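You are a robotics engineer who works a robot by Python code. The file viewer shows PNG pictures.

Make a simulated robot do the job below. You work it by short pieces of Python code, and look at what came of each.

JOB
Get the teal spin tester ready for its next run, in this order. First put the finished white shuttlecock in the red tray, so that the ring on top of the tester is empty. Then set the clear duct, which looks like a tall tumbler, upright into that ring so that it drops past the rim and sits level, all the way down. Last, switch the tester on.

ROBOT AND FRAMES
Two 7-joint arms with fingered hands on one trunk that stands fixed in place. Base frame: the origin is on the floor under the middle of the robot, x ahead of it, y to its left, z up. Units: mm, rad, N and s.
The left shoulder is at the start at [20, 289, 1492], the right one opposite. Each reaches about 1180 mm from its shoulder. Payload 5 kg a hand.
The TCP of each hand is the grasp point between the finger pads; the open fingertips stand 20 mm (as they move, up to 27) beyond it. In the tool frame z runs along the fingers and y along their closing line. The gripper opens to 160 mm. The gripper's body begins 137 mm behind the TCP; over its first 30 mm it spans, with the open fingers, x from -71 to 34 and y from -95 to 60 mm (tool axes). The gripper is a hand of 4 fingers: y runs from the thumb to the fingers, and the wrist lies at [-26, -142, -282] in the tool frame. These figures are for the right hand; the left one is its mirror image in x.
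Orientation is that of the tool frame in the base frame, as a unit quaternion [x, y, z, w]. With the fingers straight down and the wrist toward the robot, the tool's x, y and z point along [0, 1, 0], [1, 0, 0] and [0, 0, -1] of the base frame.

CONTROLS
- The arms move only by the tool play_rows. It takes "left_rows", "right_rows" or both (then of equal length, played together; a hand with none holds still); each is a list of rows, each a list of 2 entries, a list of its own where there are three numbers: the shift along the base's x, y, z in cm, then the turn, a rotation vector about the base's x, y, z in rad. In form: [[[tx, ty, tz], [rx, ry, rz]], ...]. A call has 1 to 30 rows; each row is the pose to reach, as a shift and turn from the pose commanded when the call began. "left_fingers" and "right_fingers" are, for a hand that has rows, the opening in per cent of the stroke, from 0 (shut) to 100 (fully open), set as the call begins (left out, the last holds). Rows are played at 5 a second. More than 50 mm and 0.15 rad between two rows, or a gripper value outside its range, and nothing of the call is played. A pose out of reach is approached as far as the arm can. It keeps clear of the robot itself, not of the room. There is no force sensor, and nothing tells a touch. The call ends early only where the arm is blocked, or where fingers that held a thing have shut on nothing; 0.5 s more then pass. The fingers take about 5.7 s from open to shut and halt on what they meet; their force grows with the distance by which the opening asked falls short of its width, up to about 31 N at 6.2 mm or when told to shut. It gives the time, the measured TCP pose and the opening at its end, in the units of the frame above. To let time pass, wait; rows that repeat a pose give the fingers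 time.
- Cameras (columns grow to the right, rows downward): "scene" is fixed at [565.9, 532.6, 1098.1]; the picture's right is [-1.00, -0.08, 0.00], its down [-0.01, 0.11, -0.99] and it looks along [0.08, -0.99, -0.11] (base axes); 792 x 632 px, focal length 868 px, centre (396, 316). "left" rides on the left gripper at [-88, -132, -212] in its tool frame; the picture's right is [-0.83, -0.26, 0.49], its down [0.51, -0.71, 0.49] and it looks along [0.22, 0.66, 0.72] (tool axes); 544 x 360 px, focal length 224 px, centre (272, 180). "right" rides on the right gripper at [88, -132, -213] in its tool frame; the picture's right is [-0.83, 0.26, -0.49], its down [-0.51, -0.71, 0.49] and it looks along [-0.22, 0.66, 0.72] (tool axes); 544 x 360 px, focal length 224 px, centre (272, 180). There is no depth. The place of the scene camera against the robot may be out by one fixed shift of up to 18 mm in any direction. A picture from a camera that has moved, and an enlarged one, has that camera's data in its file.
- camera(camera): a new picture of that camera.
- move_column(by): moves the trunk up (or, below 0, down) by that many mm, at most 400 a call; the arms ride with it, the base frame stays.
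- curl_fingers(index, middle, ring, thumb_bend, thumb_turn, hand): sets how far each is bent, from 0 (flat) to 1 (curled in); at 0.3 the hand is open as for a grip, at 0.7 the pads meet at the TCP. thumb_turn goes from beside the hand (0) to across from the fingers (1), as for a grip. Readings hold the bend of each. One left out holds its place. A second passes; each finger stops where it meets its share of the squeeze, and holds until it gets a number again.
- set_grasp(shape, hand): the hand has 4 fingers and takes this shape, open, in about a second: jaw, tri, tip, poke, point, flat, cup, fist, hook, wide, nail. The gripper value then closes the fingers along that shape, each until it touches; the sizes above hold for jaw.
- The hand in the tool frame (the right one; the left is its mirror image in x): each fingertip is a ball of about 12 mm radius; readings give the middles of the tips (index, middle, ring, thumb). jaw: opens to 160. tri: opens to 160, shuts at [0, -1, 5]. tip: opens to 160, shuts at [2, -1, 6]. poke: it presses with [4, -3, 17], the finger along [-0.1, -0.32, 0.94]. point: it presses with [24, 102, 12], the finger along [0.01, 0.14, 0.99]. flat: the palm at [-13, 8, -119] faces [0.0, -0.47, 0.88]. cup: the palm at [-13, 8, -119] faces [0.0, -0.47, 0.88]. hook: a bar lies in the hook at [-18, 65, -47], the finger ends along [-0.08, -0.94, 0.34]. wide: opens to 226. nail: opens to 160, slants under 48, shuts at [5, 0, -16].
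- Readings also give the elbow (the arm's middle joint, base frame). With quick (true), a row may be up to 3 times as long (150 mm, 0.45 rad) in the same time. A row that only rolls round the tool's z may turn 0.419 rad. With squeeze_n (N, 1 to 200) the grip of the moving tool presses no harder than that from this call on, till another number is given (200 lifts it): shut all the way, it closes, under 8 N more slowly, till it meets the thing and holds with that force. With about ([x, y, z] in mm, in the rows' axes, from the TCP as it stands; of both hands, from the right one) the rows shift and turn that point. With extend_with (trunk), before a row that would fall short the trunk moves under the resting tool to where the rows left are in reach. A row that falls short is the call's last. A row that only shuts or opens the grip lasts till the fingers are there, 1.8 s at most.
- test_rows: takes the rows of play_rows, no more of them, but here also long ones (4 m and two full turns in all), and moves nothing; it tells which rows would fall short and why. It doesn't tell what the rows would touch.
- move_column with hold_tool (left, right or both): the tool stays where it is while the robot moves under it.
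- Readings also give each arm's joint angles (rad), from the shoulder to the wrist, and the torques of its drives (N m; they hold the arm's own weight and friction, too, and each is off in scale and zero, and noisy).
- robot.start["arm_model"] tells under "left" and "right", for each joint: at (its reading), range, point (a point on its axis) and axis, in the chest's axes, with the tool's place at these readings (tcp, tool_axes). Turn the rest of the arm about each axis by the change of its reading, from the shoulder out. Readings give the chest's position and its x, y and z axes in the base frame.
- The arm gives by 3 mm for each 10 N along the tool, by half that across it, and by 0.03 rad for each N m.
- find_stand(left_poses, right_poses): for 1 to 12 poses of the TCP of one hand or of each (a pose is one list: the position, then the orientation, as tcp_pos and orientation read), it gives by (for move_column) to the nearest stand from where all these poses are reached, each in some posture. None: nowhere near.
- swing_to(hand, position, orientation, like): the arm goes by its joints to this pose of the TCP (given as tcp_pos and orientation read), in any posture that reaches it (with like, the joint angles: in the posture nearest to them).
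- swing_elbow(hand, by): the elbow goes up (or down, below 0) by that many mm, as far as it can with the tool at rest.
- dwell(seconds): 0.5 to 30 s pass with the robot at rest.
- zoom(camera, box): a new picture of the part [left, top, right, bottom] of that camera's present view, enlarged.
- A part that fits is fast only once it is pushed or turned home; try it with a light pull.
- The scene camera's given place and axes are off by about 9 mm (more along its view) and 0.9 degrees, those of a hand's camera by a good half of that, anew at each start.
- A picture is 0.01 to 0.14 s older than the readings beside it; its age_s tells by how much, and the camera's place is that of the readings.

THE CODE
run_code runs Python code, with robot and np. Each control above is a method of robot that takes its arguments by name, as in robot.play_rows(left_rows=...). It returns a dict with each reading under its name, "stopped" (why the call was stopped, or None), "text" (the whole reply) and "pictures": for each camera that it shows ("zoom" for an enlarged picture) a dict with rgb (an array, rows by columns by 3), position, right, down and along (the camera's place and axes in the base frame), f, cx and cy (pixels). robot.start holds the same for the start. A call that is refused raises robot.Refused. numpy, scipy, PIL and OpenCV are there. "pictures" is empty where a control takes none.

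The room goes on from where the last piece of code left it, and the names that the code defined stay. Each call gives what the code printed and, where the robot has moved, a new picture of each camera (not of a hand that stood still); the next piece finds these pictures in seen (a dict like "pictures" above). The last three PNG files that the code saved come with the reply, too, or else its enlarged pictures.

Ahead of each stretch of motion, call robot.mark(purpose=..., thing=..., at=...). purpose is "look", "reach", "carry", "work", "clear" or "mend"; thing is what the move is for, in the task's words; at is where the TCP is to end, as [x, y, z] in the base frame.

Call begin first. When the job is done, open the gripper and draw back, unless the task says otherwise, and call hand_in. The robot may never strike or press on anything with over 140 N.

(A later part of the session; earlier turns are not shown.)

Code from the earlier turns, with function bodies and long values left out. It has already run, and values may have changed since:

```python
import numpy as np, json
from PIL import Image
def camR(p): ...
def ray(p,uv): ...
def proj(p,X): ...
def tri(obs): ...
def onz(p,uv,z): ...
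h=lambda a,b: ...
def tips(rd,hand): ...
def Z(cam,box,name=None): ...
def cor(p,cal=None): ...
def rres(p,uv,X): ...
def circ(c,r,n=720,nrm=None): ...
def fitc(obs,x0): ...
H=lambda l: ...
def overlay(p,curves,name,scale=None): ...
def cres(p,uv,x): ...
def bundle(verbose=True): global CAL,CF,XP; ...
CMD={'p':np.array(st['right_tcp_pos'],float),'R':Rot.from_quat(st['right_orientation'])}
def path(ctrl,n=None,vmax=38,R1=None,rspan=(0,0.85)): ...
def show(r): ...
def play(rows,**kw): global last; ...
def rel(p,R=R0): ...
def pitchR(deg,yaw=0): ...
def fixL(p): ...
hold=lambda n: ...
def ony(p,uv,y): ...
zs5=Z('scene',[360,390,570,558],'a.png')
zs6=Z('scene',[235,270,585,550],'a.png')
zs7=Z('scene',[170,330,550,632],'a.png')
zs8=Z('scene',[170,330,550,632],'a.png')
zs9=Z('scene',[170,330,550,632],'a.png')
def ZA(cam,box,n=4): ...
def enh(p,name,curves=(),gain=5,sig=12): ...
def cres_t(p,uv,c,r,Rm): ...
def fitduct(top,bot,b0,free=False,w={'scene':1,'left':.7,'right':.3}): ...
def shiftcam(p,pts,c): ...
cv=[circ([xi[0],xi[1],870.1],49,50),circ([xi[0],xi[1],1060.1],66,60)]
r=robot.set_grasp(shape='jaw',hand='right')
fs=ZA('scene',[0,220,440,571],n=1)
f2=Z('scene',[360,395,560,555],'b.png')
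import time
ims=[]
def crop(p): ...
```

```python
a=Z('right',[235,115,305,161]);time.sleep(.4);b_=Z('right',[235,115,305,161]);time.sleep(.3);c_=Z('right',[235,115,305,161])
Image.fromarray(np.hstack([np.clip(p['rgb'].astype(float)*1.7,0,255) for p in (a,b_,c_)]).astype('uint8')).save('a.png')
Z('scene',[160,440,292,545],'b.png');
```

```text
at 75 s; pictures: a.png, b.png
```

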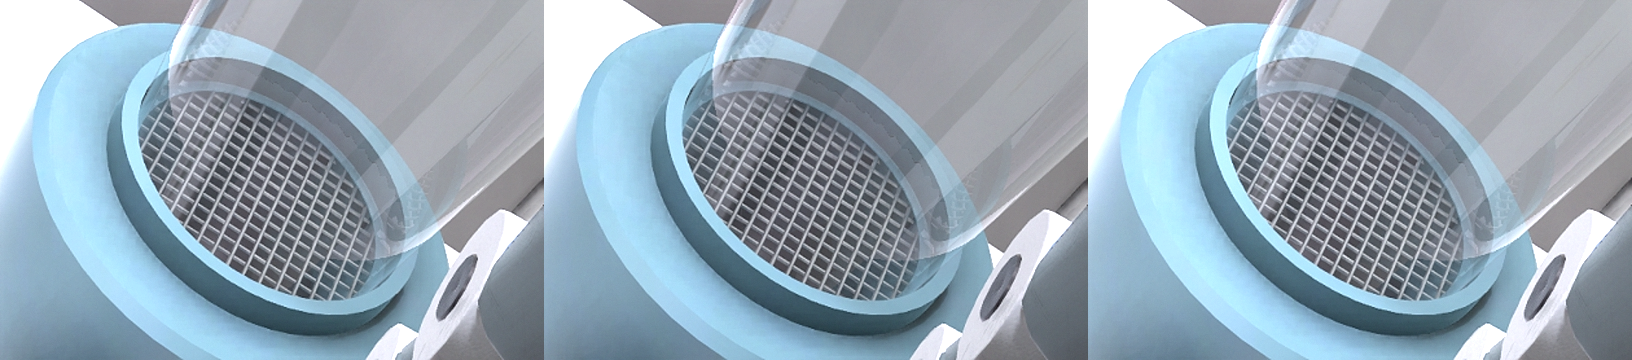

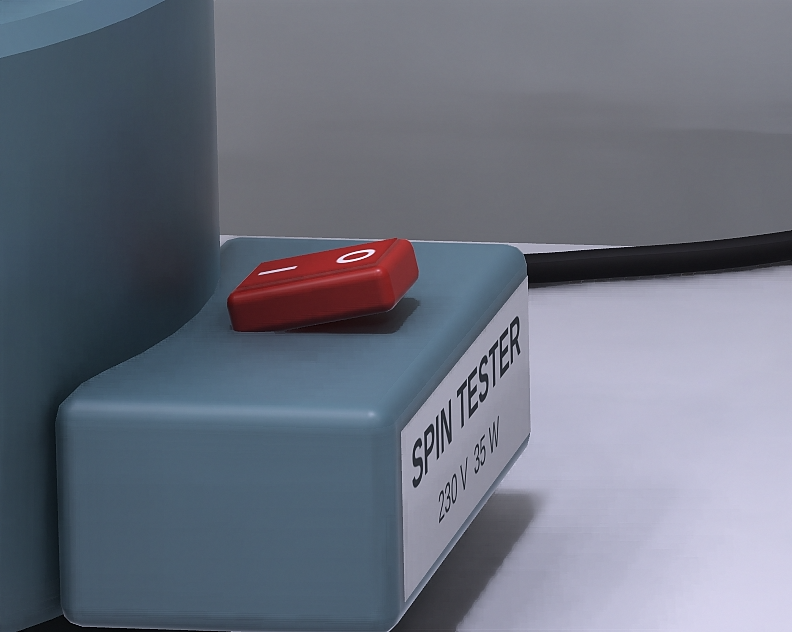

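Request:
hand_in()

```text
Handed in.
```

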